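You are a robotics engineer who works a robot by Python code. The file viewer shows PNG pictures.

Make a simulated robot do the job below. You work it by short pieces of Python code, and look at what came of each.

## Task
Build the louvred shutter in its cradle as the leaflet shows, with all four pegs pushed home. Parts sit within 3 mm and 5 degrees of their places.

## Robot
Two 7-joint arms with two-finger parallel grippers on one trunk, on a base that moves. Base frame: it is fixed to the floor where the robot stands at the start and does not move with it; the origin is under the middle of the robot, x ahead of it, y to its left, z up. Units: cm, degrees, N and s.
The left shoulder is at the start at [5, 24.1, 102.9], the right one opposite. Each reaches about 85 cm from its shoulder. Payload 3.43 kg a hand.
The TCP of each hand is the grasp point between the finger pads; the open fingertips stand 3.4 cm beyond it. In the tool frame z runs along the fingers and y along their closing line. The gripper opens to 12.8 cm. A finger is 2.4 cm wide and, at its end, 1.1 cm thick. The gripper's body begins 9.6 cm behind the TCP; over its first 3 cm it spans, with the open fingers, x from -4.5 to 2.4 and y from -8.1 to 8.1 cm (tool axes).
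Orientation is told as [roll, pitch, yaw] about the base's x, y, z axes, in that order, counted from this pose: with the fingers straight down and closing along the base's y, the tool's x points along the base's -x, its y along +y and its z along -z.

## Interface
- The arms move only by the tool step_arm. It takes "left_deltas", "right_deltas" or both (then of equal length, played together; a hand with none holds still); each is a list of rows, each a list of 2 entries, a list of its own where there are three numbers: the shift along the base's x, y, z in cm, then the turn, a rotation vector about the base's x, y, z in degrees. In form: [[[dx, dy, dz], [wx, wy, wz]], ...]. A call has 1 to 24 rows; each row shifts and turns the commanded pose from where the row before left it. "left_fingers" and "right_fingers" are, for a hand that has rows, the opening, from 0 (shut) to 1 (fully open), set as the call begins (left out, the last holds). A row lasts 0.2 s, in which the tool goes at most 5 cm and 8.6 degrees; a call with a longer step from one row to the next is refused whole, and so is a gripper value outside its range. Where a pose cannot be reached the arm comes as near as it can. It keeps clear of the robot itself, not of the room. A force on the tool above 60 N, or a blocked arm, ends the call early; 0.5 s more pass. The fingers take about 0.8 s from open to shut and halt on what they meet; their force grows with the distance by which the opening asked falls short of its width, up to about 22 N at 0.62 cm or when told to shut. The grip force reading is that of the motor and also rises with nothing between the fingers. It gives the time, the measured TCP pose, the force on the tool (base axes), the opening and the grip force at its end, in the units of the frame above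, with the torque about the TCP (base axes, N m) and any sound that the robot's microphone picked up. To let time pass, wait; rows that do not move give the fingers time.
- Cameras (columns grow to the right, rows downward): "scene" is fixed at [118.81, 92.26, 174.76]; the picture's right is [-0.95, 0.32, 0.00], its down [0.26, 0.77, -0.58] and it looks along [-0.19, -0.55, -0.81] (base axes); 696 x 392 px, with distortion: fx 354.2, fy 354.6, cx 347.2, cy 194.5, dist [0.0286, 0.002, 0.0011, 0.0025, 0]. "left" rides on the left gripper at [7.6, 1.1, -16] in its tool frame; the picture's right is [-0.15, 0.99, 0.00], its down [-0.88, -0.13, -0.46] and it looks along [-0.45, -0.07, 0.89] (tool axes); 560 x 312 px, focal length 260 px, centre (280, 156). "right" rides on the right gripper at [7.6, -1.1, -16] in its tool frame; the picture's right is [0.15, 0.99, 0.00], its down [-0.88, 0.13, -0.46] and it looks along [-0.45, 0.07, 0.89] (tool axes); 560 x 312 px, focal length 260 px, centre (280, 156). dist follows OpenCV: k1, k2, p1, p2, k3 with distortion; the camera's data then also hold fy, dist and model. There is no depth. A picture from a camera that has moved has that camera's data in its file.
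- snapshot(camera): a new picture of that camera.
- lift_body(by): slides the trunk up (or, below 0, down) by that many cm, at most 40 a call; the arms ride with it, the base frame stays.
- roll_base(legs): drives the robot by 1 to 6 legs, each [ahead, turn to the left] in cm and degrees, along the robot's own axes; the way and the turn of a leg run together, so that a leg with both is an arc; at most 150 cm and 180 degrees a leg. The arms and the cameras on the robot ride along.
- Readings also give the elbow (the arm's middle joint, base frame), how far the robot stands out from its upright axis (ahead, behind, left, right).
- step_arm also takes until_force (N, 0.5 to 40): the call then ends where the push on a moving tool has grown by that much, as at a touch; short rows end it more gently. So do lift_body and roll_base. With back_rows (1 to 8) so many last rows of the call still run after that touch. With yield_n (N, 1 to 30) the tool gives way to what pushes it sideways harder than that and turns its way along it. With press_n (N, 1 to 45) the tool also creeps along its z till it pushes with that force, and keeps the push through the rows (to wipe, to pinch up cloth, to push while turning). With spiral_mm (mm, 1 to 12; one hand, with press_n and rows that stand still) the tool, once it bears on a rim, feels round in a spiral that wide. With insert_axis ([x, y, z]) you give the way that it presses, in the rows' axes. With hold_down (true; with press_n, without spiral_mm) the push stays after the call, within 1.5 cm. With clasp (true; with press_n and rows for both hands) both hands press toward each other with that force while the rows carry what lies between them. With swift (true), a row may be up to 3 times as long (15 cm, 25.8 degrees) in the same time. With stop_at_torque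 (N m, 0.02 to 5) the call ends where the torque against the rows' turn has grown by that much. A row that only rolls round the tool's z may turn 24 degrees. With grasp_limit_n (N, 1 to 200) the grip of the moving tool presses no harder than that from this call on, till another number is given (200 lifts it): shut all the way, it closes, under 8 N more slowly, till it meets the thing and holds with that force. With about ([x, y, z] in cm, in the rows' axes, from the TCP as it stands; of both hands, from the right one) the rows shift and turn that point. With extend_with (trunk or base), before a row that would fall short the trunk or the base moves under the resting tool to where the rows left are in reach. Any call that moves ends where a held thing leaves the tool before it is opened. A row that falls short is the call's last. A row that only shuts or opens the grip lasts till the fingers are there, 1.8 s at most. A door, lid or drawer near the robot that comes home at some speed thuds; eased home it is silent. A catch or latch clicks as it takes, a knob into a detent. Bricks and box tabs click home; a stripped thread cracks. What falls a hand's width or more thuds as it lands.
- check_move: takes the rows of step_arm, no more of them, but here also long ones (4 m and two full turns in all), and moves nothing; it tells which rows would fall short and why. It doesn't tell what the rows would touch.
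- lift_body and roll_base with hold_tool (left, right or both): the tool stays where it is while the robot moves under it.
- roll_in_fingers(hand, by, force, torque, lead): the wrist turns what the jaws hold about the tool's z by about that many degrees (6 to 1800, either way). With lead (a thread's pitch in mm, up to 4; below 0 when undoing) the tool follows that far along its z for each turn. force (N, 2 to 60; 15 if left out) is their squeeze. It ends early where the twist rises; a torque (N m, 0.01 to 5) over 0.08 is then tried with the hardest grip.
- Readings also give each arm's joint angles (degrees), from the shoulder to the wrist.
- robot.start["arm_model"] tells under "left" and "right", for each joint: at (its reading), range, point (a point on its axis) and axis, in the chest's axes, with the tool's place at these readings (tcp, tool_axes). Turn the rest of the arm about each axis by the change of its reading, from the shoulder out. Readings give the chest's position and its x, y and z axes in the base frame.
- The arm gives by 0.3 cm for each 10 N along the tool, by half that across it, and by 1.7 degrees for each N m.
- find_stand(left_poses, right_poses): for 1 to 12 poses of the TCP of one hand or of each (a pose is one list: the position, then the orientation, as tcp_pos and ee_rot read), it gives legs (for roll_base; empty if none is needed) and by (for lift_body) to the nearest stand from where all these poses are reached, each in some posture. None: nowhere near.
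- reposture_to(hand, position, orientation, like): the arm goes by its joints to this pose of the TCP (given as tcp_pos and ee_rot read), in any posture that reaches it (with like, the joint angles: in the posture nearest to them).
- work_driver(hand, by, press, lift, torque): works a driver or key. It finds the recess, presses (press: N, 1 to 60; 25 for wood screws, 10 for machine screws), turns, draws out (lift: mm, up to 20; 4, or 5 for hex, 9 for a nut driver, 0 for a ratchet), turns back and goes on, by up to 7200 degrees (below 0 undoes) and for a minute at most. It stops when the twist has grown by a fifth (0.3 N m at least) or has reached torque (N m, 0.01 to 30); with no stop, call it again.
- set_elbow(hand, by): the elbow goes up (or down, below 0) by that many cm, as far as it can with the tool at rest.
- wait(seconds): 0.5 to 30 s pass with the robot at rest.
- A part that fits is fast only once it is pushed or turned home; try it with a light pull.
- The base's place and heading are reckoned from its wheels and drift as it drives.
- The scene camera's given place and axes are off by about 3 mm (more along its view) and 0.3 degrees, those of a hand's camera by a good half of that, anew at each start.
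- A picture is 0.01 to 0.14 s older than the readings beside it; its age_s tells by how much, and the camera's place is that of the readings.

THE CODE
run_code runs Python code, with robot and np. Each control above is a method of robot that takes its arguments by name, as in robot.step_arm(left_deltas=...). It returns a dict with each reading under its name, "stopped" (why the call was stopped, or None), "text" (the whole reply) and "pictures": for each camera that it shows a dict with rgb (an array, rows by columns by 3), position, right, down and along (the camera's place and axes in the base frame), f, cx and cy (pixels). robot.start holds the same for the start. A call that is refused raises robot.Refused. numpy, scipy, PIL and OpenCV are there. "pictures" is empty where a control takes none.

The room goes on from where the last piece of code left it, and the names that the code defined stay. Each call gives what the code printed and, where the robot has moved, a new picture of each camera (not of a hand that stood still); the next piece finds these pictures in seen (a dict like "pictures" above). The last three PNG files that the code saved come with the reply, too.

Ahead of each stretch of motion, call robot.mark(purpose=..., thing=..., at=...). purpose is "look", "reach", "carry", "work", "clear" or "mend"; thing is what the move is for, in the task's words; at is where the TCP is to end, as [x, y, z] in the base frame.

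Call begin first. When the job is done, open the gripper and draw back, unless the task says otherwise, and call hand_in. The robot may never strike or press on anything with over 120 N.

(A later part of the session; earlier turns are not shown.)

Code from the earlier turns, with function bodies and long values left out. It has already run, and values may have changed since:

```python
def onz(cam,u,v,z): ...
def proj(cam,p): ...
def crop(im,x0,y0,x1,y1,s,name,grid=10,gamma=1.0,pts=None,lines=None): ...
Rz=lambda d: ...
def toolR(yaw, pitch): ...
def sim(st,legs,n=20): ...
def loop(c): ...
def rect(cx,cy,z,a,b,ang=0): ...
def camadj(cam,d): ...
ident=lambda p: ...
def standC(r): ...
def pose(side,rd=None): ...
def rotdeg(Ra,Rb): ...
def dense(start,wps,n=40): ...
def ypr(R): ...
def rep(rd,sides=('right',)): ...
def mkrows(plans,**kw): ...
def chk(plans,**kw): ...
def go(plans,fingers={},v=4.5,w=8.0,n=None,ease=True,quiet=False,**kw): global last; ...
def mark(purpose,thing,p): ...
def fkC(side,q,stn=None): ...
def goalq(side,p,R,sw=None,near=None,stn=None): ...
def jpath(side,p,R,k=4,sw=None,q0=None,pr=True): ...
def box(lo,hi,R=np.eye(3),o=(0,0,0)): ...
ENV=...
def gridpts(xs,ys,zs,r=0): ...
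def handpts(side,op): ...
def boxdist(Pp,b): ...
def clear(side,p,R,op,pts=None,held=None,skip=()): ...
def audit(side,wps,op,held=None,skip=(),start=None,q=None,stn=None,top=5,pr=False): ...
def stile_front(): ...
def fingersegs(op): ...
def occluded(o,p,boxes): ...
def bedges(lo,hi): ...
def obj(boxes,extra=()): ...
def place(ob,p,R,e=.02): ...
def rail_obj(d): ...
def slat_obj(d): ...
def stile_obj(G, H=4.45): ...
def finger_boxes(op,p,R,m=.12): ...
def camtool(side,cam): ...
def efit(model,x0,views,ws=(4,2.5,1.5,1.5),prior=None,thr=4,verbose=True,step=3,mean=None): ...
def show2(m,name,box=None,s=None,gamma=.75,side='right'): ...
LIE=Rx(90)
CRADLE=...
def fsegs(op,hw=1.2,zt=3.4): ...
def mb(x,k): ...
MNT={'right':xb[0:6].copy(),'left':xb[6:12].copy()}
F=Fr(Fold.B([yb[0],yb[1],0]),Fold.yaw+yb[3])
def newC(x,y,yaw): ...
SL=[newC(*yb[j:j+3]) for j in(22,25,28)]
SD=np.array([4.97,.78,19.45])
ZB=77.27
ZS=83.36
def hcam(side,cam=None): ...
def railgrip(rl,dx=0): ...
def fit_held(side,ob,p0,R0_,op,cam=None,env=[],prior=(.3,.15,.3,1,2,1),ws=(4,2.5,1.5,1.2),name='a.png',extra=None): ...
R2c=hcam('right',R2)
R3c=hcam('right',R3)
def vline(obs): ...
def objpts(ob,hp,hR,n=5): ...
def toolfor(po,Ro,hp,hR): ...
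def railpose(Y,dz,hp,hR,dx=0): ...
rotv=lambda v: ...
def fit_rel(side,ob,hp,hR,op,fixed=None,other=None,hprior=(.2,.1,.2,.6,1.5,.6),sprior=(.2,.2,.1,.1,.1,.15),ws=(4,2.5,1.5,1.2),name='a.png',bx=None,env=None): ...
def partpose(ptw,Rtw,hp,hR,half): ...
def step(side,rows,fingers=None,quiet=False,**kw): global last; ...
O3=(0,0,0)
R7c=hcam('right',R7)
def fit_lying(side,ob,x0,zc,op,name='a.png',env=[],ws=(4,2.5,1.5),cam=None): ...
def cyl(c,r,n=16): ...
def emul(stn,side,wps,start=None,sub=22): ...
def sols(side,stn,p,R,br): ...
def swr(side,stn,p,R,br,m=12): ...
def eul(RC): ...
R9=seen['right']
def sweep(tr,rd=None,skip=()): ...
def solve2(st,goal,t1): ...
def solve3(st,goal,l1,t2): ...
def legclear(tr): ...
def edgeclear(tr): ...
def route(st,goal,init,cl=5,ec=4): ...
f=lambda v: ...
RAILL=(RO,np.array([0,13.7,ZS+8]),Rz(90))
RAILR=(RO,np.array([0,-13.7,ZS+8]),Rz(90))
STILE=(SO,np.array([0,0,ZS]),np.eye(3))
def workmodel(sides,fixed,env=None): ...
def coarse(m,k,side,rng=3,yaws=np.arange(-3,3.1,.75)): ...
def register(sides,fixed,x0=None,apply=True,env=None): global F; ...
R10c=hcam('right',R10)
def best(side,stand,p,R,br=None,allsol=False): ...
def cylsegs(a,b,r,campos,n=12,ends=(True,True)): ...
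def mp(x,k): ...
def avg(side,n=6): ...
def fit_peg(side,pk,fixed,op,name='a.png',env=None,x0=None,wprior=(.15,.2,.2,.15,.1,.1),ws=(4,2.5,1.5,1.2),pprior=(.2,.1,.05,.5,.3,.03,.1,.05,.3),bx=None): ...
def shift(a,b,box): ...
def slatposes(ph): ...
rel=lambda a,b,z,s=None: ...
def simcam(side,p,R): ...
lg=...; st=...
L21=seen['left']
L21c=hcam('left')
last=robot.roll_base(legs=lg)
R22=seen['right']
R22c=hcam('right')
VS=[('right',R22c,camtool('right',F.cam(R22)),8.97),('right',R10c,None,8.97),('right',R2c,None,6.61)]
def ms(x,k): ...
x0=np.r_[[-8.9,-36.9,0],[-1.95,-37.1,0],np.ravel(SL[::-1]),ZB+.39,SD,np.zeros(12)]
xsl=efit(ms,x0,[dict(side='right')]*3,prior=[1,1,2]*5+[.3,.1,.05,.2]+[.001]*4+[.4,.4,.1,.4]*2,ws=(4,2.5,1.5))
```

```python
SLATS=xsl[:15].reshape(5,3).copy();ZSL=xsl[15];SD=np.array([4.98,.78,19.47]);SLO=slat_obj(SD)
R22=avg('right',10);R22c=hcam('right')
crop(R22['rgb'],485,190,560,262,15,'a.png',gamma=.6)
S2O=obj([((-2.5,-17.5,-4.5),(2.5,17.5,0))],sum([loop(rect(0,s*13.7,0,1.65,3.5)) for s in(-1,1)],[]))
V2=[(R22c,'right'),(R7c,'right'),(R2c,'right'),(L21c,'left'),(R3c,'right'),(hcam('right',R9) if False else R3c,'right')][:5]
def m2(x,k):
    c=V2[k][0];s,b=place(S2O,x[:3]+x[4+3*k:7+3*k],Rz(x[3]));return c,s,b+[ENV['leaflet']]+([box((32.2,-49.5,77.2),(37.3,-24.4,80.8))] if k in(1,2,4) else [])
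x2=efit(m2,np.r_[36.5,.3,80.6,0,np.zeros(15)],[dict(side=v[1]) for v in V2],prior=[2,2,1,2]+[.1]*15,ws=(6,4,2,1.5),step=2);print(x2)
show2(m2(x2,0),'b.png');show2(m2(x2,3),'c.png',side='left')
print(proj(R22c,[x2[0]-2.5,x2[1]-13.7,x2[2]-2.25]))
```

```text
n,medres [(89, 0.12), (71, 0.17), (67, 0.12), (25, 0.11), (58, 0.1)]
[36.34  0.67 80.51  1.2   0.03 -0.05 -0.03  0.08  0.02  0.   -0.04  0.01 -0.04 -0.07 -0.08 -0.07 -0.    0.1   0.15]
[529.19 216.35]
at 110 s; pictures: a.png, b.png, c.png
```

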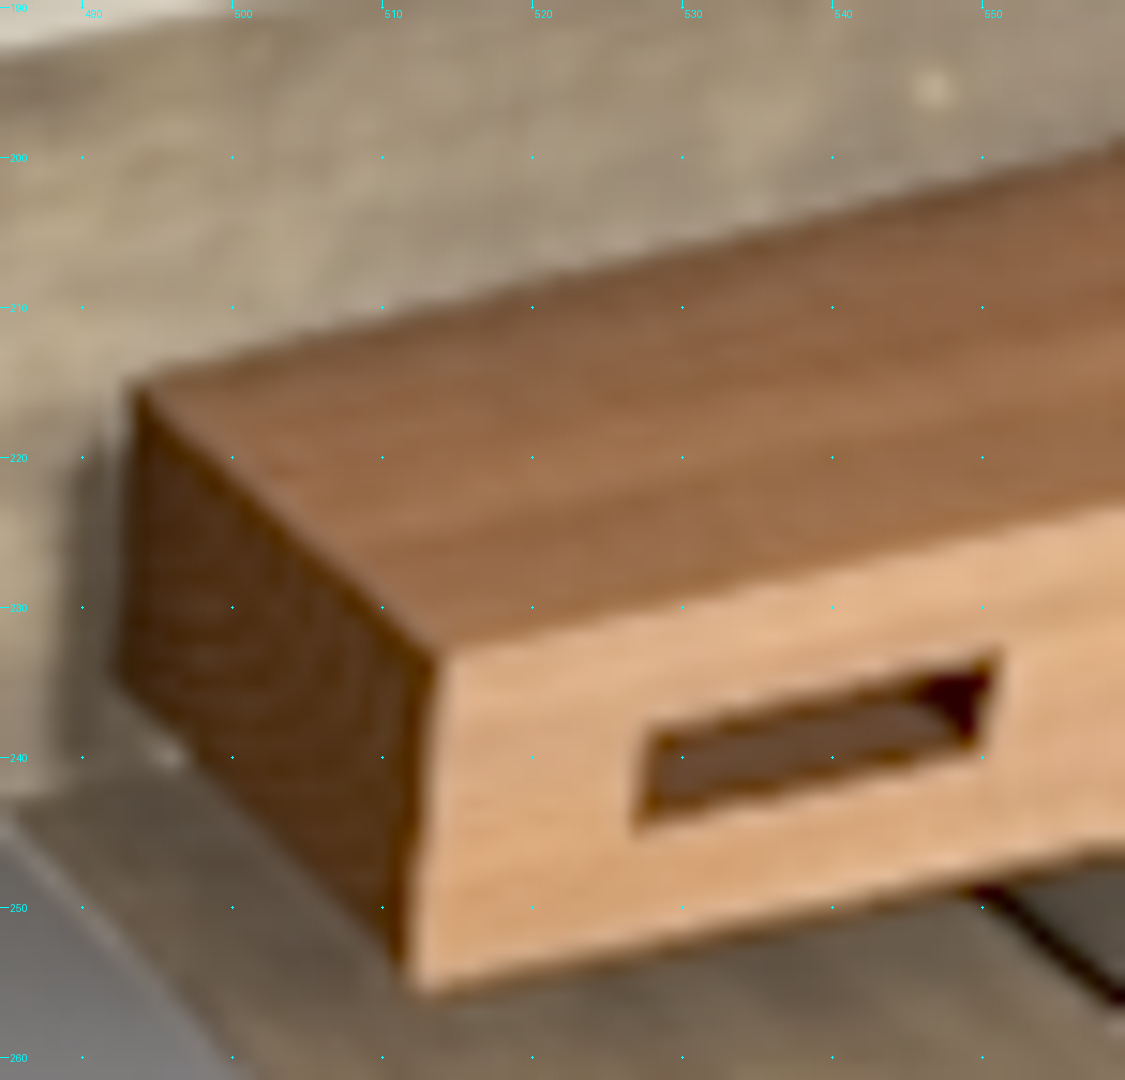

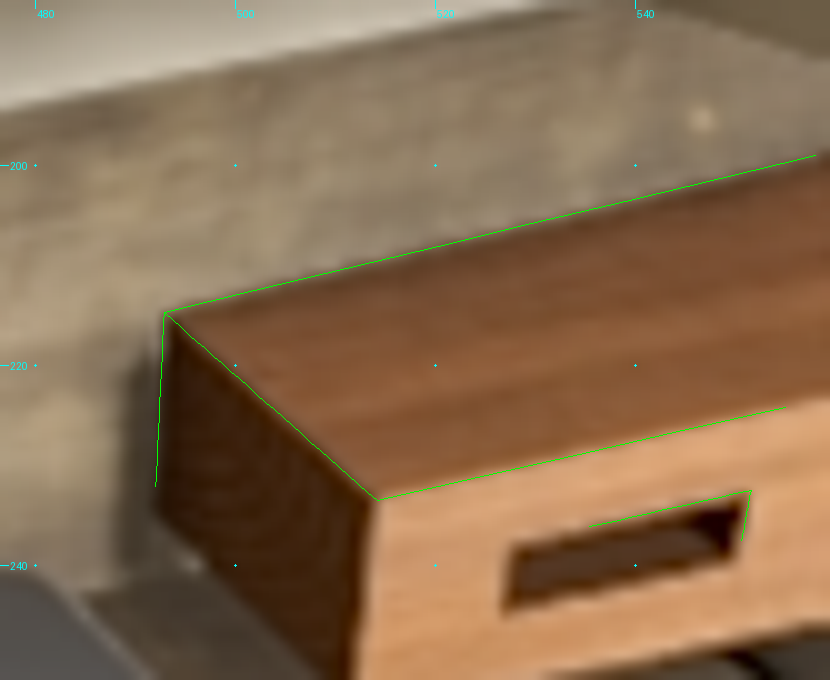

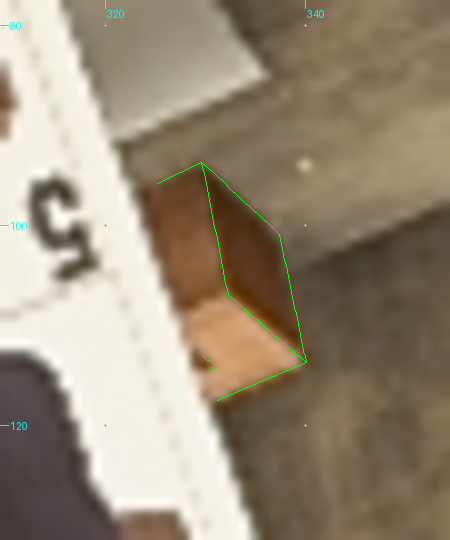

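```python
ENV['stile2']=box((-2.5,-17.5,-4.5),(2.5,17.5,0),Rz(1.2),(36.34,.67,80.5));ENV.pop('slats',None)
for j in range(5): ENV['slat%d'%j]=box((-2.5,-9.74,-.4),(2.5,9.74,.4),Rz(SLATS[j,2]),(*SLATS[j,:2],ZSL))
PS=12
def slatgrip(sl,d,n0=.1):
    R=toolR(-90+sl[2],PS-90);tip=np.array([sl[0],sl[1],ZSL+n0])+Rz(sl[2])@[0,-SD[2]/2+d,0];return tip-3.4*R[:,2],R
pg,Rg=slatgrip(SLATS[0],1.65);pre=pg+Rz(SLATS[0,2])@[0,-2.6,1.0]
wp=[((-1,-49,88),toolR(-62,-38)),(pre,Rg)]
audit('right',wp,5.7);t=robot.check_move(right_deltas=mkrows({'right':wp+[(pg,Rg)]})['right'])['text'];print(t)
if 'every row' in t:
    mark('reach','first slat',pg)
    go({'right':wp},{'right':.45})
    avg('right',3);xl=fit_lying('right',SLO,SLATS[0],ZSL,5.75);print(camtool('right',F.cam(seen['right']))[0])
```

```text
rows 14 margins [14, 16, 19, 21, 9, 11, 12, 11, 11, 11, 11, 12, 13, 15, 14] q end [ -51.   16.   57.   98.  -56.  101. -104.]
[(('tip', 'slat1'), (0.9, 13)), (('tip', 'slat0'), (1.2, 14)), (('tip', 'table'), (1.5, 14)), (('fing', 'table'), (2.3, 14)), (('fing', 'slat1'), (4.6, 13))]
every row is in reach
right t 113.3 p [ -9.3  -50.9   79.31] ypr [-91.04 -78.4    0.1 ] F [-0.63 -0.65 -0.1 ] T [-0.02 -0.02 -0.02] open 5.76 0.1 q [108, 147, -138, 98, -33, 82, -123] elb [-34. -72. 102.] chest z 110.84
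  > right joints allow a turn about the tool's z of: [350.0, -50.0]
n,medres [(140, 0.21)]
lying [ -9.3  -36.78  -0.97  77.62]
[ -9.48 -50.75  79.36]
at 113 s; pictures: scene, right, a.png
```

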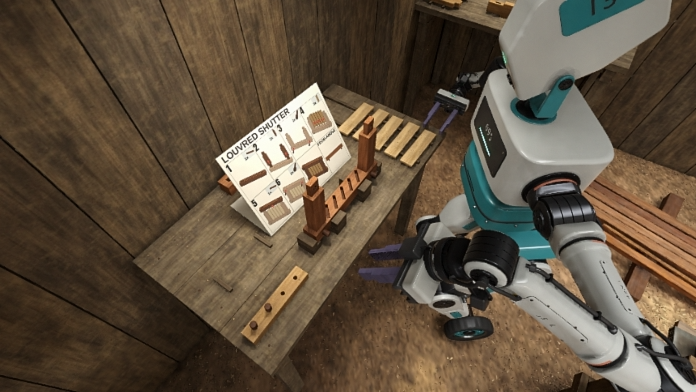

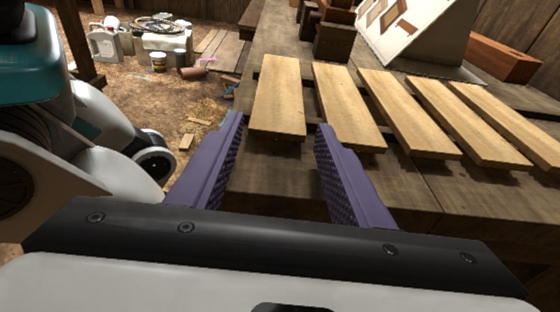

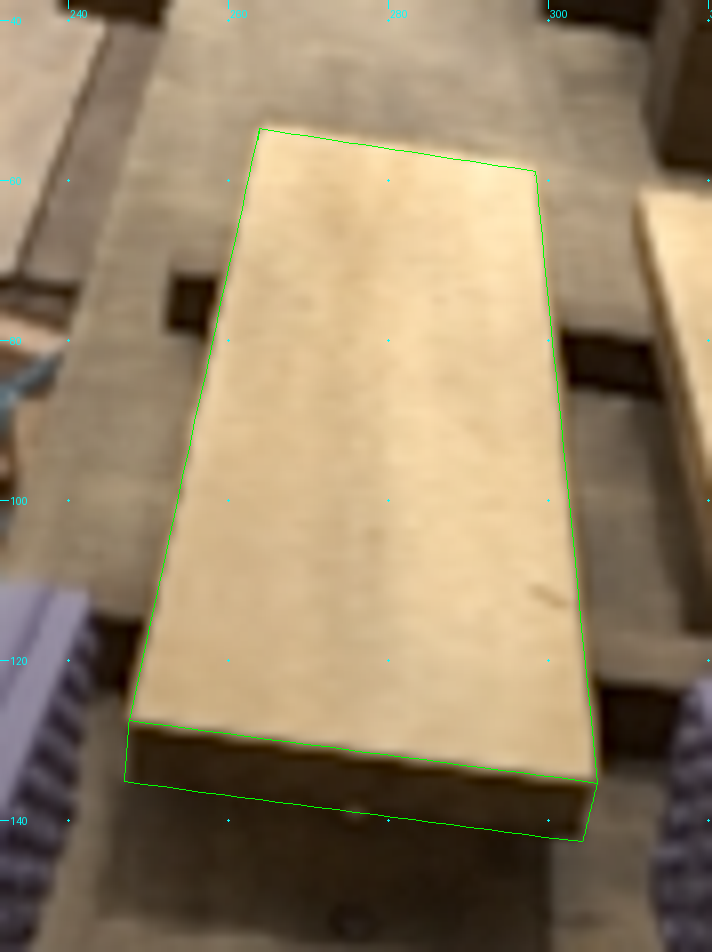

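```python
def take_slat(xl,d):
    pt,Rt=camtool('right',F.cam(seen['right']));pg,Rg=slatgrip(xl,d);pg[2]+=xl[3]-ZSL;dd=pg-pt;print('to grip',dd,rotdeg(Rt,Rg))
    step('right',[(dd*[1,.45,.8],rotdeg(Rt,Rg)),(dd*[0,.55,.2],O3)],quiet=True)
    step('right',[(O3,O3)],fingers=0)
    avg('right',3);pt,Rt=camtool('right',F.cam(seen['right']))
    hp,hR=Rt.T@(np.array([xl[0],xl[1],xl[3]])-pt),Rt.T@Rz(xl[2])@LIE;hp[1]=0
    hp,hR=fit_held('right',SLO,hp,hR,4.96,prior=(.15,.1,.15,.7,.7,.7),ws=(4,2.5,1.5,1.2))
    a=hR[:,2]*np.sign(hR[2,2]);print('top end in tool',hp-a*SD[2]/2,'angle',np.degrees(a[:2]));return hp,hR
hp,hR=take_slat(xl,1.65)
def slatpose(i,zb,hp,hR):
    for a in(-45,135):
        p,R=toolfor((0,8.4-4.2*i,zb+SD[2]/2),Rz(a),hp,hR)
        if R[0,2]>0: return p,R
pA,RA=slatpose(0,ZS+.8,hp,hR);print(pA,ypr(RA))
p0,R0_=pose('right')
def carry(i,p0,pA,RA):
    return [(p0+[0,-.5,5],toolR(-88,-72)),((min(p0[0],4)-1,-45,94),toolR(-60,-35)),((-9,-27,103),toolR(-5,-2)),((-9.5,pA[1]-9,106.5),toolR(38,10)),(pA+[-1,-1,1.2],RA),(pA,RA)]
wp=carry(0,p0,pA,RA)
audit('right',wp,5,held=objpts(SLO,hp,hR,9),skip=('slat0',),top=8,pr=True);chk({'right':wp})
```

```text
to grip [-0.02  2.56 -0.94] [-0.34 -0.01  0.24]
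right t 115.2 p [ -9.47 -48.39  78.5 ] ypr [-91.64 -77.7   -0.6 ] F [-0.71 -0.59  0.  ] T [-0.02 -0.02  0.  ] open 4.92 21.9 q [104, 142, -144, 101, -28, 74, -128] elb [-32. -73. 103.] chest z 110.79
  > right joints allow a turn about the tool's z of: [310.0, -50.0]
n,medres [(157, 0.14)]
d [-0.02  0.05  0.13 -0.24  0.34  0.04] sd [0.02 0.01 0.06 0.1  0.09 0.27]
top end in tool [-0.52  0.02  2.02] angle [12.55  0.18]
[ -0.66   7.72 105.48] [44.86 12.65 -0.18]
0 [ -9.47 -48.39  78.5 ] [-92. -78.  -1.] [ -50.   15.   53.  101.  -58.   97. -103.] [-38. -64.  91.]
1 [ -9.47 -48.69  80.94] [-89. -75.   0.] [ -53.   16.   56.  106.  -57.   97. -100.] [-38. -65.  92.]
2 [ -9.49 -48.86  84.75] [-83. -69.   2.] [-57.  20.  62. 114. -56.  97. -94.] [-38. -67.  94.]
3 [ -9.64 -48.54  87.2 ] [-78. -63.   4.] [-51.  20.  69. 120. -60. 105. -85.] [-36. -67.  92.]
4 [ -9.87 -47.97  89.13] [-73. -56.   4.] [-52.  25.  72. 125. -60. 105. -81.] [-34. -68.  94.]
5 [-10.13 -47.2   90.75] [-69. -50.   3.] [-53.  30.  75. 130. -59. 106. -76.] [-32. -70.  95.]
6 [-10.34 -46.3   92.19] [-65. -43.   2.] [-54.  37.  77. 134. -59. 107. -71.] [-30. -71.  96.]
7 [-10.47 -45.28  93.6 ] [-60. -37.   1.] [-53.  44.  79. 137. -58. 108. -66.] [-26. -72.  98.]
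8 [-10.44 -44.12  95.05] [-54. -32.   2.] [-51.  52.  80. 139. -57. 108. -63.] [-22. -73.  99.]
9 [-10.29 -42.6   96.39] [-47. -28.   3.] [-47.  59.  78. 141. -55. 109. -61.] [-18. -72. 101.]
10 [-10.07 -40.76  97.66] [-39. -24.   4.] [-36.  68.  70. 142. -54. 109. -58.] [-13. -71. 102.]
11 [ -9.8  -38.6   98.86] [-33. -19.   4.] [-47.  79.  79. 142. -53. 102. -60.] [-10. -71. 108.]
12 [ -9.53 -36.17  99.98] [-26. -15.   4.] [ 32.  84.   3. 141. -54. 104. -56.] [ -5. -67. 109.]
13 [ -9.28 -33.52 101.01] [-20. -11.   3.] [ -2. 110.  29. 138. -48.  85. -71.] [ -7. -66. 122.]
14 [ -9.09 -30.67 101.96] [-13.  -7.   2.] [ 85.  63. -48. 136. -58. 111. -51.] [  3. -57. 111.]
15 [ -9.   -27.63 102.84] [-6. -3.  1.] [101.  56. -65. 132. -59. 107. -56.] [  3. -54. 115.]
16 [ -9.03 -24.07 103.66] [ 1. -0.  1.] [113.  49. -78. 127. -60. 102. -63.] [  3. -51. 120.]
17 [ -9.12 -19.72 104.45] [9. 2. 1.] [122.  41. -89. 121. -60.  96. -72.] [  2. -47. 124.]
18 [ -9.23 -15.3  105.12] [15.  4.  1.] [119.  33. -86. 115. -64.  97. -76.] [  2. -43. 124.]
19 [ -9.34 -10.87 105.7 ] [22.  6.  1.] [117.  26. -85. 107. -67.  98. -83.] [  2. -39. 124.]
20 [ -9.44  -6.43 106.16] [29.  8.  1.] [115.  18. -84.  99. -71.  98. -91.] [  1. -35. 124.]
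21 [ -9.5   -1.98 106.47] [35.  9.  0.] [114.  11. -84.  90. -75.  98. -99.] [ -1. -31. 124.]
22 [ -7.69   1.91 106.6 ] [40. 11.  0.] [ 114.    6.  -85.   80.  -78.   97. -110.] [ -2. -29. 123.]
23 [ -4.19   4.69 106.66] [43. 12. -0.] [ 113.    3.  -87.   70.  -80.   96. -120.] [ -2. -27. 123.]
24 [ -1.59   6.79 106.66] [44. 12. -0.] [ 112.    0.  -88.   60.  -81.   95. -128.] [ -3. -26. 123.]
25 [ -0.66   7.72 105.48] [45. 13. -0.] [ 111.   -1.  -89.   57.  -82.   93. -131.] [ -4. -25. 122.]
rows 25 margins [16, 13, 11, 10, 10, 9, 8, 7, 5, 3, 2, 2, 3, 6, 8, 12, 17, 23, 29, 31, 31, 32, 29, 25, 23, 22] q end [ 111.   -1.  -89.   57.  -82.   93. -131.]
[(('tip', 'table'), (0.6, 0)), (('held', 'stile'), (0.8, 25)), (('held', 'railL'), (0.8, 25)), (('tip', 'tenL'), (1.2, 25)), (('tip', 'slat1'), (1.2, 0)), (('held', 'table'), (1.2, 0)), (('fing', 'table'), (1.4, 0)), (('held', 'tenL'), (1.7, 25))]
rows 25
every row is in reach
at 115 s; pictures: scene, right, a.png
```

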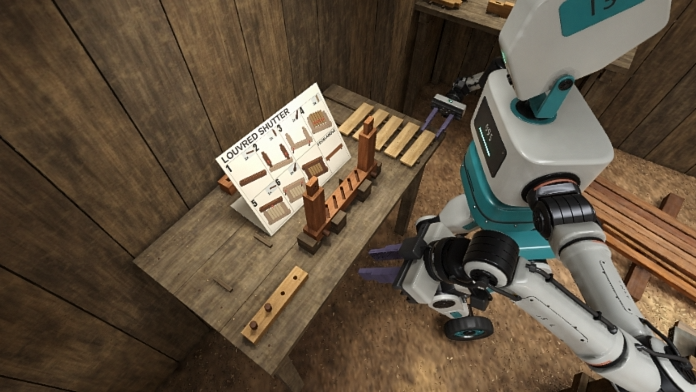

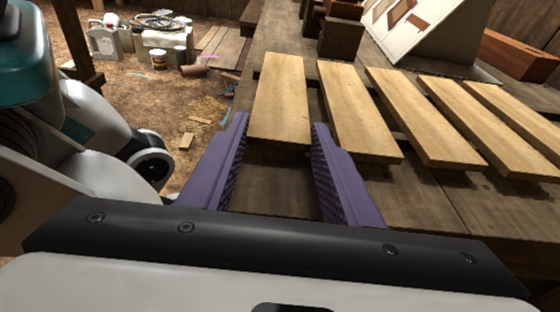

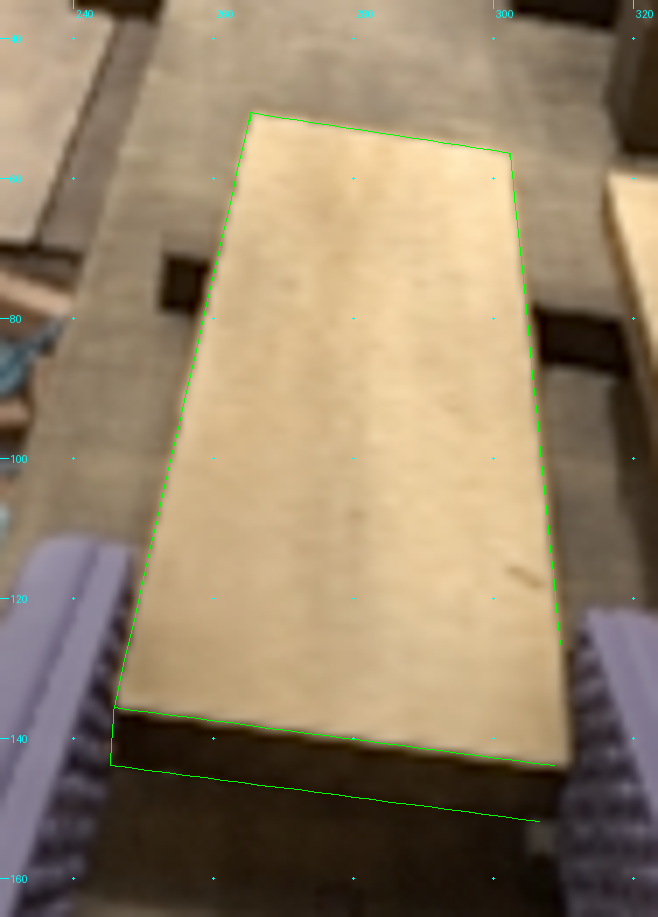

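```python
def carry(i,p0,pA,RA):
    return [(p0+[.3,-.5,4.5],toolR(-88,-73)),((max(p0[0]*.6+4,0),-44,94),toolR(-62,-38)),((7,-27,104),toolR(-12,-4)),((6.5,min(pA[1]-7.5,-12),107),toolR(30,8)),(pA+[2.2,-1.6,1.3],RA),(pA,RA)]
wp=carry(0,p0,pA,RA)
audit('right',wp,5,held=objpts(SLO,hp,hR,9),skip=('slat0',),top=10);chk({'right':wp})
```

```text
rows 26 margins [16, 14, 11, 12, 13, 13, 11, 12, 28, 29, 31, 28, 19, 16, 20, 18, 24, 24, 24, 24, 28, 31, 31, 30, 26, 23, 22] q end [ 111.   -1.  -89.   57.  -82.   93. -131.]
[(('tip', 'table'), (0.6, 0)), (('held', 'stile'), (0.8, 26)), (('held', 'railL'), (0.8, 26)), (('tip', 'tenL'), (1.2, 26)), (('tip', 'slat1'), (1.2, 0)), (('held', 'table'), (1.2, 0)), (('fing', 'table'), (1.4, 0)), (('held', 'railR'), (1.5, 18)), (('held', 'tenL'), (1.7, 26)), (('held', 'slat1'), (1.7, 7))]
rows 26
every row is in reach
at 115 s; pictures: scene
```

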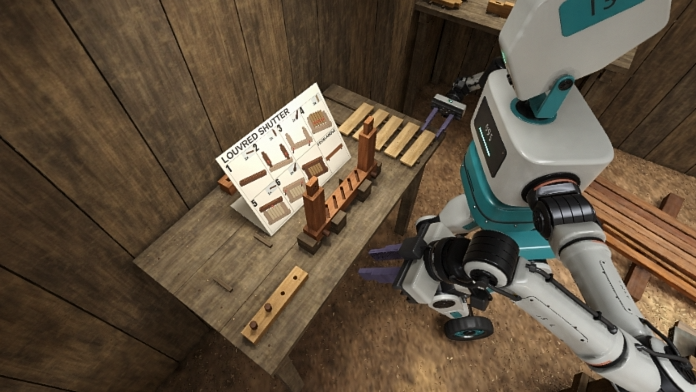

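```python
def carry(i,p0,pA,RA):
    return [(p0+[.3,-.5,5],toolR(-88,-73)),((max(p0[0]*.6+4,0),-44.5,96),toolR(-62,-38)),((8.5,-27,104.5),toolR(-10,-3)),((7.5,min(pA[1]-7.5,-11),107),toolR(32,9)),(pA+[2.2,-1.8,1.3],RA),(pA,RA)]
pA,RA=slatpose(0,ZS+.9,hp,hR);wp=carry(0,p0,pA,RA)
audit('right',wp,5,held=objpts(SLO,hp,hR,9),skip=('slat0','table'),top=8)
mark('carry','first slat',pA-[0,0,2.6]);ENV.pop('slat0')
go({'right':wp},v=4.8,w=8.5)
FIXED=[STILE,RAILL,RAILR]
def look_slat(hp,hR,other='left',name='a.png'):
    avg('right',3)
    if other: avg('left',3)
    hp,hR,ptw,Rtw=fit_rel('right',SLO,hp,hR,4.96,fixed=FIXED,other=other,hprior=(.1,.05,.1,.5,1.5,.5),sprior=(.25,.25,.15,.1,.1,.2),bx=[230,20,340,100],name=name)
    R=Rtw@hR;ax=R[:,2]*np.sign(R[2,2]);c=ptw+Rtw@hp;tip=c-ax*SD[2]/2;i=int(round((8.4-tip[1])/4.2));e=tip-[0,8.4-4.2*i,ZS]
    wv=np.array([1,-1,0])/2**.5;nv=np.array([-1,-1,0])/2**.5
    print('slot',i,'tip w,n,z',np.round([e@wv,e@nv,e[2]],3).tolist(),'lean w,n',np.degrees([ax@wv,ax@nv]),'dir',(np.degrees(np.arctan2(R[1,0],R[0,0]))%180).round(2))
    return hp,hR,ptw,Rtw
hp,hR,ptw,Rtw=look_slat(hp,hR)
```

```text
rows 26 margins [16, 14, 11, 12, 13, 12, 10, 8, 27, 25, 29, 27, 18, 15, 19, 18, 23, 24, 24, 24, 27, 31, 31, 31, 27, 23, 22] q end [ 111.   -1.  -89.   57.  -82.   94. -131.]
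[(('held', 'railL'), (0.8, 26)), (('held', 'stile'), (0.9, 26)), (('tip', 'tenL'), (1.2, 26)), (('tip', 'slat1'), (1.2, 0)), (('held', 'tenL'), (1.7, 26)), (('held', 'slat1'), (1.9, 0)), (('fing', 'slat1'), (2.2, 0)), (('held', 'blkL'), (2.3, 26))]
right t 120.5 p [ -0.69   7.65 105.55] ypr [44.56 12.6  -0.2 ] F [ 0.19 -0.4  -1.4 ] T [ 0.    0.   -0.01] open 4.92 21.6 q [110, -1, -88, 56, -84, 95, -131] elb [ -3. -25. 122.] chest z 110.71
  > right joints allow a turn about the tool's z of: [310.0, -40.0]
n,medres [(488, 0.14), (759, 0.21)]
held d [ 0.07  0.02 -0.12 -0.2  -0.16 -0.28] work d [-0.11  0.12  0.18  0.01  0.07  0.12] [ 0.1   0.06  0.02  0.16 -0.01 -0.03]
sd [0.01 0.01 0.04 0.08 0.07 0.19 0.01 0.01 0.03 0.06 0.04 0.05]
slot 0 tip w,n,z [0.097, -0.103, 0.869] lean w,n [0.04 0.1 ] dir 135.02
at 120 s; pictures: scene, right, a.png, b.png
```

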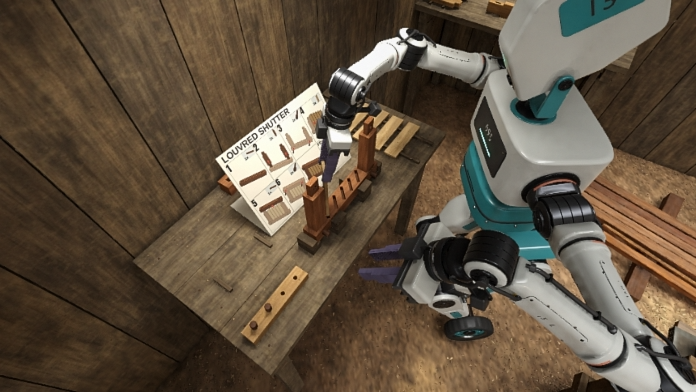

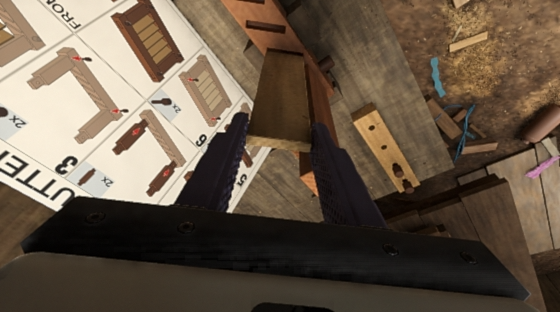

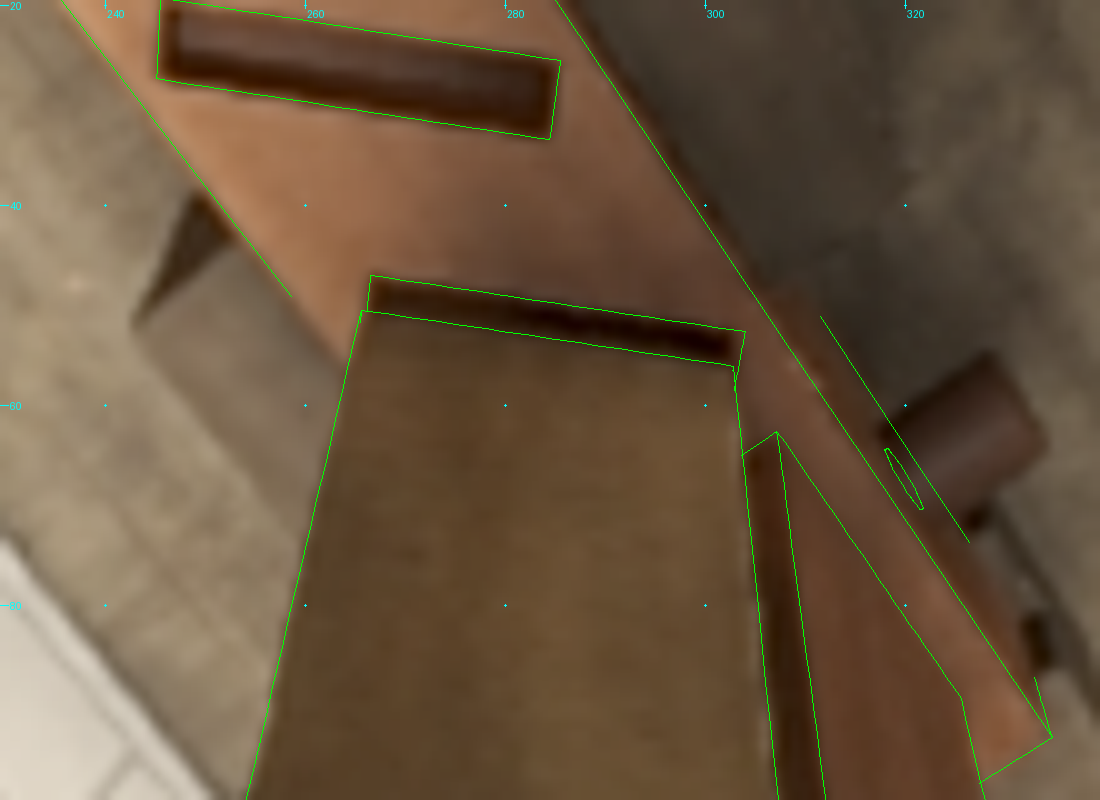

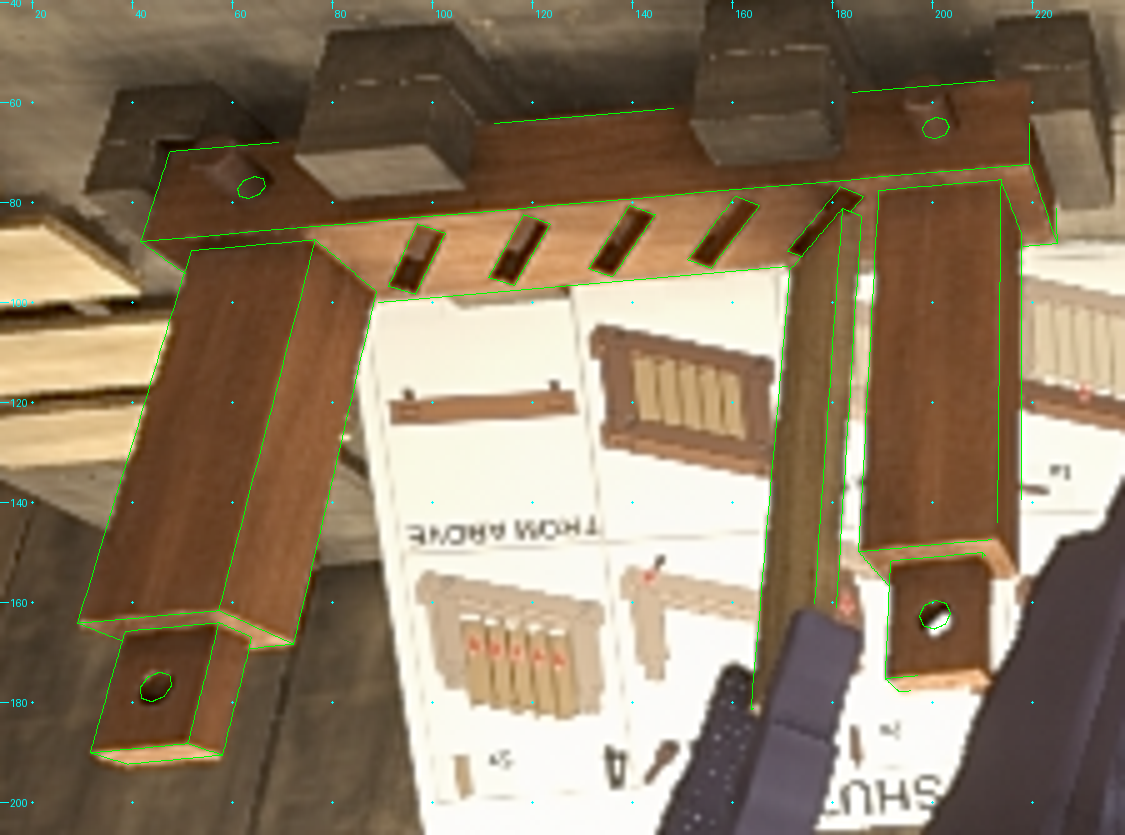

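```python
def lower_slat(i,hp,hR,ptw,Rtw,depth=2.3,uf=4):
    pT,RT=slatpose(i,ZS+.35,hp,hR);w=rotdeg(Rtw,RT);print('corr',pT-ptw,w)
    step('right',[(pT-ptw,w),((0,0,-.3),O3),((0,0,-.4),O3)]+[((0,0,-(depth-.35)/4),O3)]*4,until_force=uf)
lower_slat(0,hp,hR,ptw,Rtw)
hp2,hR2,ptw,Rtw=look_slat(hp,hR)
```

```text
corr [-0.12  0.03 -0.52] [-0.1   0.04 -0.02]
STOPPED: stopped in row 7 (right hand): the force on the tool changed by as much as was asked; the commanded pose now lies on the row's line, as far along as the tool got
right t 122.5 p [ -0.63   7.87 102.88] ypr [44.56 12.6  -0.2 ] F [-0.25  0.32  1.2 ] T [ 0.02 -0.03  0.  ] open 4.92 21.9 q [108, 0, -89, 60, -85, 92, -129] elb [ -3. -25. 120.] chest z 110.71
  > right joints allow a turn about the tool's z of: [300.0, -40.0]
  > stopped in row 7 (right hand): the force on the tool changed by as much as was asked; the commanded pose now lies on the row's line, as far along as the tool got
n,medres [(540, 0.18), (732, 0.2)]
held d [ 0.05 -0.01 -0.06  0.06  0.21 -0.03] work d [-0.15 -0.05  0.08 -0.02  0.14  0.09] [-0.03  0.01  0.03  0.2  -0.05 -0.03]
sd [0.02 0.01 0.04 0.1  0.15 0.21 0.01 0.01 0.02 0.06 0.04 0.05]
slot 0 tip w,n,z [-0.036, 0.018, -1.787] lean w,n [-0.02 -0.13] dir 134.93
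at 123 s; pictures: scene, right, a.png, b.png
```

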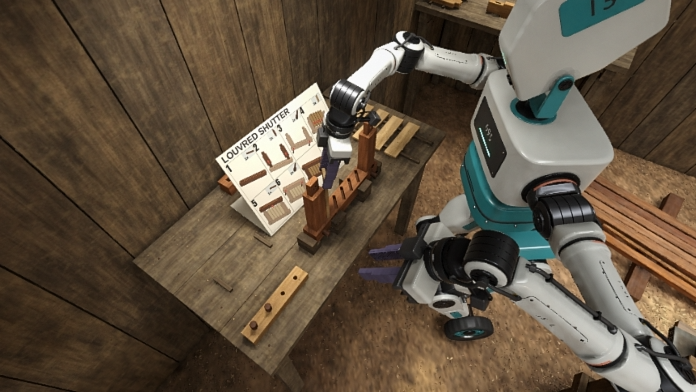

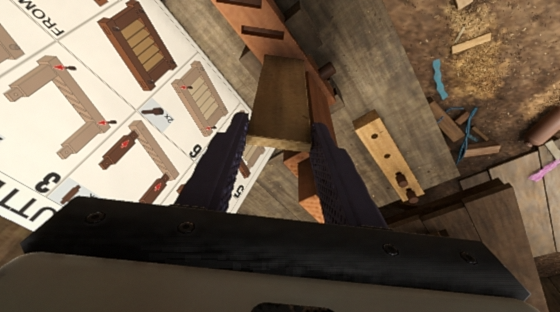

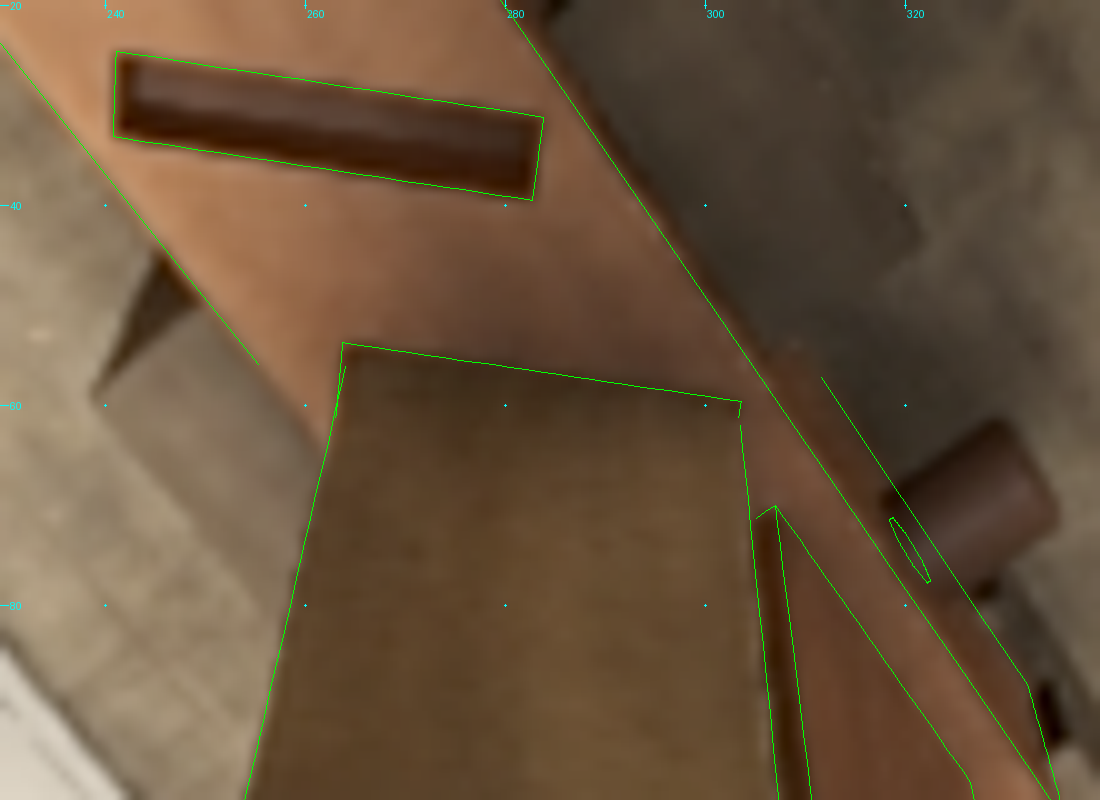

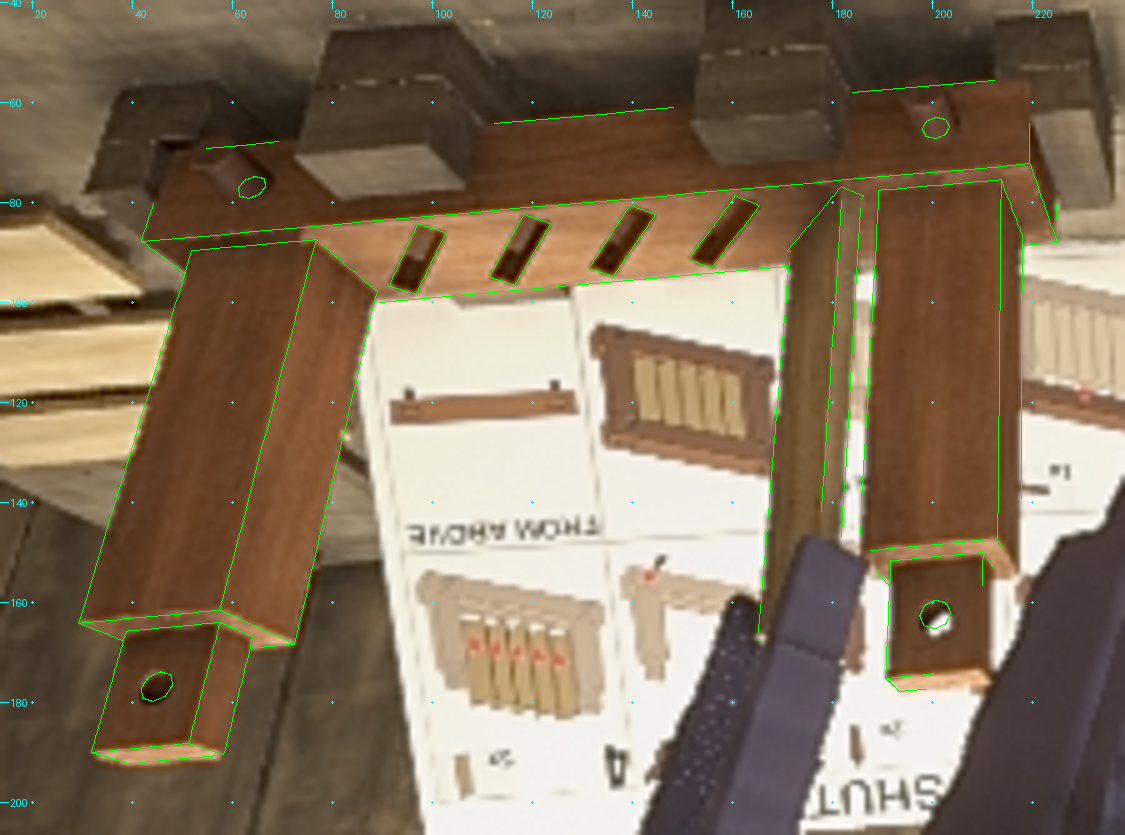

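```python
ZF=ZS-1.8
def slat_in(i): return (SLO,np.array([0,8.4-4.2*i,ZF+SD[2]/2]),Rz(-45))
def next_slat(i,j,d):
    """let go of the slat in slot i, go to lying slat j"""
    global xl
    FIXED.append(slat_in(i));ENV['st%d'%i]=box((-2.49,-.39,0),(2.49,.39,19.5),Rz(-45),(0,8.4-4.2*i,ZF))
    p0,R0_=pose('right');pg,Rg=slatgrip(SLATS[j],d);pre=pg+Rz(SLATS[j,2])@[0,-d-1,1.1]
    wp=[(p0+[0,0,d+1.3],R0_),((6.5,min(p0[1]-9,-10),106),toolR(28,6)),((max(8,pre[0]*.6),-28,99),toolR(-15,-6)),((pre[0]*.7+4,-46,87.5),toolR(-64,-42)),(pre,Rg)]
    audit('right',wp,5.75,top=4)
    rows=mkrows({'right':wp},v=4.8,w=8.5)['right'];t=robot.check_move(right_deltas=mkrows({'right':wp+[(pg,Rg)]},v=7,w=12)['right'])['text'];print(len(rows),t)
    if 'every row' not in t: return False
    mark('clear','slat',wp[0][0]);step('right',[(O3,O3)],fingers=.45,quiet=True)
    mark('reach','next slat',pg);go({'right':wp},v=4.8,w=8.5)
    avg('right',3);xl=fit_lying('right',SLO,SLATS[j],ZSL,5.75,name='c.png');return True
def fit_standing(idx,side='left',name='b.png',extra=[]):
    cam=F.cam(avg(side,4));pt,Rt=camtool(side,cam);c=camadj(cam,MNT[side]);piv=np.array([0,0,ZS])
    def m(x,k):
        S=[];B=[];Rw=rotv([x[4],x[5],x[3]]);items=[STILE,RAILL,RAILR]+extra
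        for n_,i in enumerate(idx):
            q=x[6+4*n_:10+4*n_];M=Rz(-45)@rotv([q[2],0,0]);b=np.array([0,8.4-4.2*i,ZF+q[3]])+Rz(-45)@[q[0],q[1],0];items=items+[(SLO,b+M@[0,0,SD[2]/2],M)]
        for o,p,R in items:
            a,b=place(o,piv+Rw@(p-piv)+x[:3],Rw@R);S.append(a);B+=b
        return c,np.concatenate(S),B+CRADLE+finger_boxes(last[side+'_opening'],pt,Rt)
    x=efit(m,np.r_[0,0,.1,0,0,0,np.zeros(4*len(idx))],[dict(side=side)],prior=[.3,.3,.2,.2,.1,.1]+[.04,.04,1.5,.2]*len(idx),ws=(4,2,1.5,1.2),step=2)
    print('work',x[:6]);q=x[6:].reshape(-1,4)
    for i,v in zip(idx,q): print('slat',i,'foot w,-n',v[:2].round(2),'tilt',v[2].round(2),'dz',v[3].round(2),'top off (-n)',round(v[1]-np.radians(v[2])*19.5,2))
    if name: show2(m(x,0),name,side=side)
    return x
if next_slat(0,1,2.1): fit_standing([0])
```

```text
rows 25 margins [23, 21, 25, 29, 30, 30, 28, 24, 25, 26, 21, 24, 20, 29, 32, 34, 34, 34, 35, 18, 17, 17, 17, 18, 19, 18] q end [ -46.   30.   51.   88.  -51.   97. -103.]
[(('tip', 'railL'), (0.4, 0)), (('tip', 'st0'), (0.5, 0)), (('tip', 'tenL'), (0.9, 1)), (('tip', 'slat1'), (1.3, 25))]
24 every row is in reach
right t 128.9 p [ -2.15 -51.31  79.59] ypr [-88.54 -78.2    1.6 ] F [-0.55  0.43  0.5 ] T [-0.    0.01  0.  ] open 5.73 0.0 q [113, 134, -141, 88, -27, 82, -122] elb [-27. -73. 101.] chest z 110.74
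  > right joints allow a turn about the tool's z of: [340.0, -60.0]
n,medres [(134, 0.18)]
lying [ -2.19 -37.11  -0.06  77.65]
n,medres [(758, 0.19)]
work [-0.03  0.02  0.22  0.06  0.04 -0.07]
slat 0 foot w,-n [-0.01  0.01] tilt 0.06 dz -0.03 top off (-n) -0.01
at 129 s; pictures: scene, right, c.png, b.png
```

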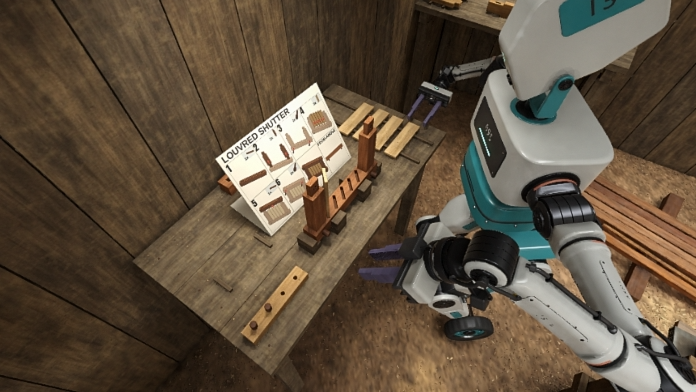

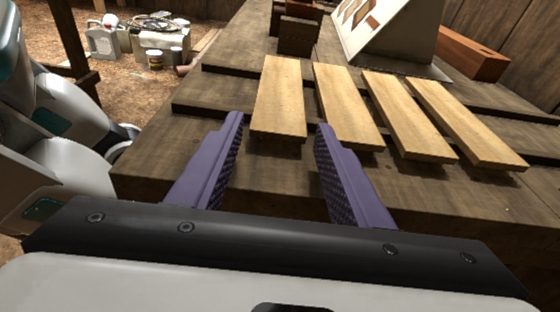

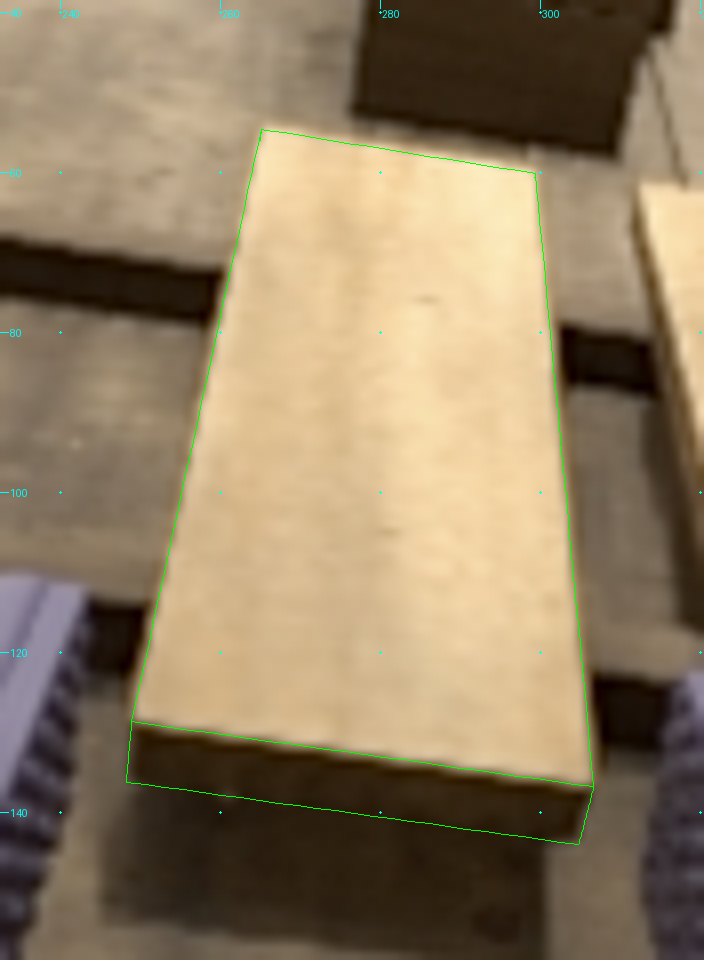

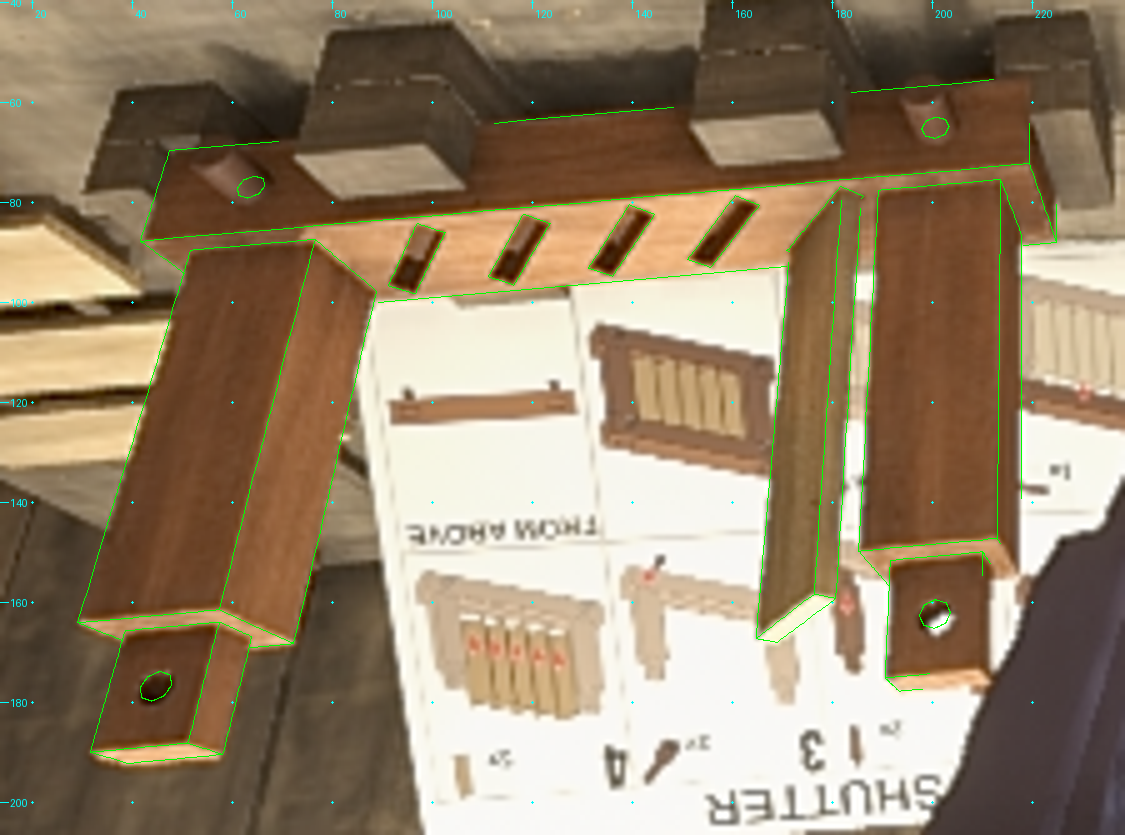

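```python
def fetch(i,j,d,cw=None):
    global hp,hR,ptw,Rtw
    hp,hR=take_slat(xl,d)
    p0,R0_=pose('right');pA,RA=slatpose(i,ZS+.9,hp,hR);pA=pA+[-.1,0,.1];wp=(cw or carry)(i,p0,pA,RA);ENV.pop('slat%d'%j)
    audit('right',wp,5,held=objpts(SLO,hp,hR,9),skip=('table',),top=8)
    t=robot.check_move(right_deltas=mkrows({'right':wp},v=7,w=12)['right'])['text'];print(t)
    if 'every row' not in t: return False
    mark('carry','slat',pA-[0,0,2.7]);go({'right':wp},v=4.8,w=8.5)
    hp,hR,ptw,Rtw=look_slat(hp,hR);return True
fetch(1,1,2.1)
```

```text
to grip [ 0.04  3.16 -1.16] [-0.25  0.34  0.  ]
right t 130.7 p [ -2.35 -48.13  78.37] ypr [-90.74 -77.9   -0.8 ] F [-0.34 -0.11 -0.7 ] T [-0.04  0.   -0.01] open 4.91 22.2 q [115, 134, -145, 92, -28, 76, -121] elb [-27. -73. 101.] chest z 110.74
  > right joints allow a turn about the tool's z of: [300.0, -60.0]
n,medres [(143, 0.13)]
d [-0.16  0.09  0.07 -0.45  0.45 -0.  ] sd [0.02 0.01 0.06 0.1  0.09 0.29]
top end in tool [-0.59  0.01  1.49] angle [12.4   0.48]
rows 25 margins [21, 18, 17, 16, 15, 13, 10, 12, 25, 30, 28, 26, 17, 15, 19, 18, 23, 24, 24, 24, 27, 31, 32, 32, 31, 29] q end [ 112.    8.  -89.   71.  -81.   93. -125.]
[(('held', 'stile'), (1.0, 25)), (('tip', 'slat2'), (1.3, 0)), (('tip', 'st0'), (1.9, 25)), (('held', 'slat2'), (1.9, 0)), (('held', 'st0'), (2.0, 24)), (('fing', 'slat2'), (2.1, 0)), (('held', 'blkL'), (2.4, 25)), (('held', 'railR'), (3.1, 18))]
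every row is in reach
right t 136.0 p [ -0.6    3.66 105.16] ypr [44.96 12.7  -0.3 ] F [ 0.09  0.44 -1.4 ] T [0.01 0.04 0.  ] open 4.91 21.8 q [111, 8, -88, 72, -82, 94, -125] elb [ -1. -29. 122.] chest z 110.72
  > right joints allow a turn about the tool's z of: [300.0, -40.0]
n,medres [(526, 0.16), (874, 0.18)]
held d [ 0.05  0.02 -0.12 -0.   -0.36  0.05] work d [-0.   -0.    0.14 -0.02  0.03  0.1 ] [ 0.    0.04  0.11  0.12 -0.03 -0.04]
sd [0.01 0.01 0.04 0.09 0.08 0.18 0.01 0.01 0.03 0.06 0.05 0.05]
slot 1 tip w,n,z [0.066, -0.166, 0.918] lean w,n [0.25 0.65] dir 135.02
at 136 s; pictures: scene, right, a.png, b.png
```

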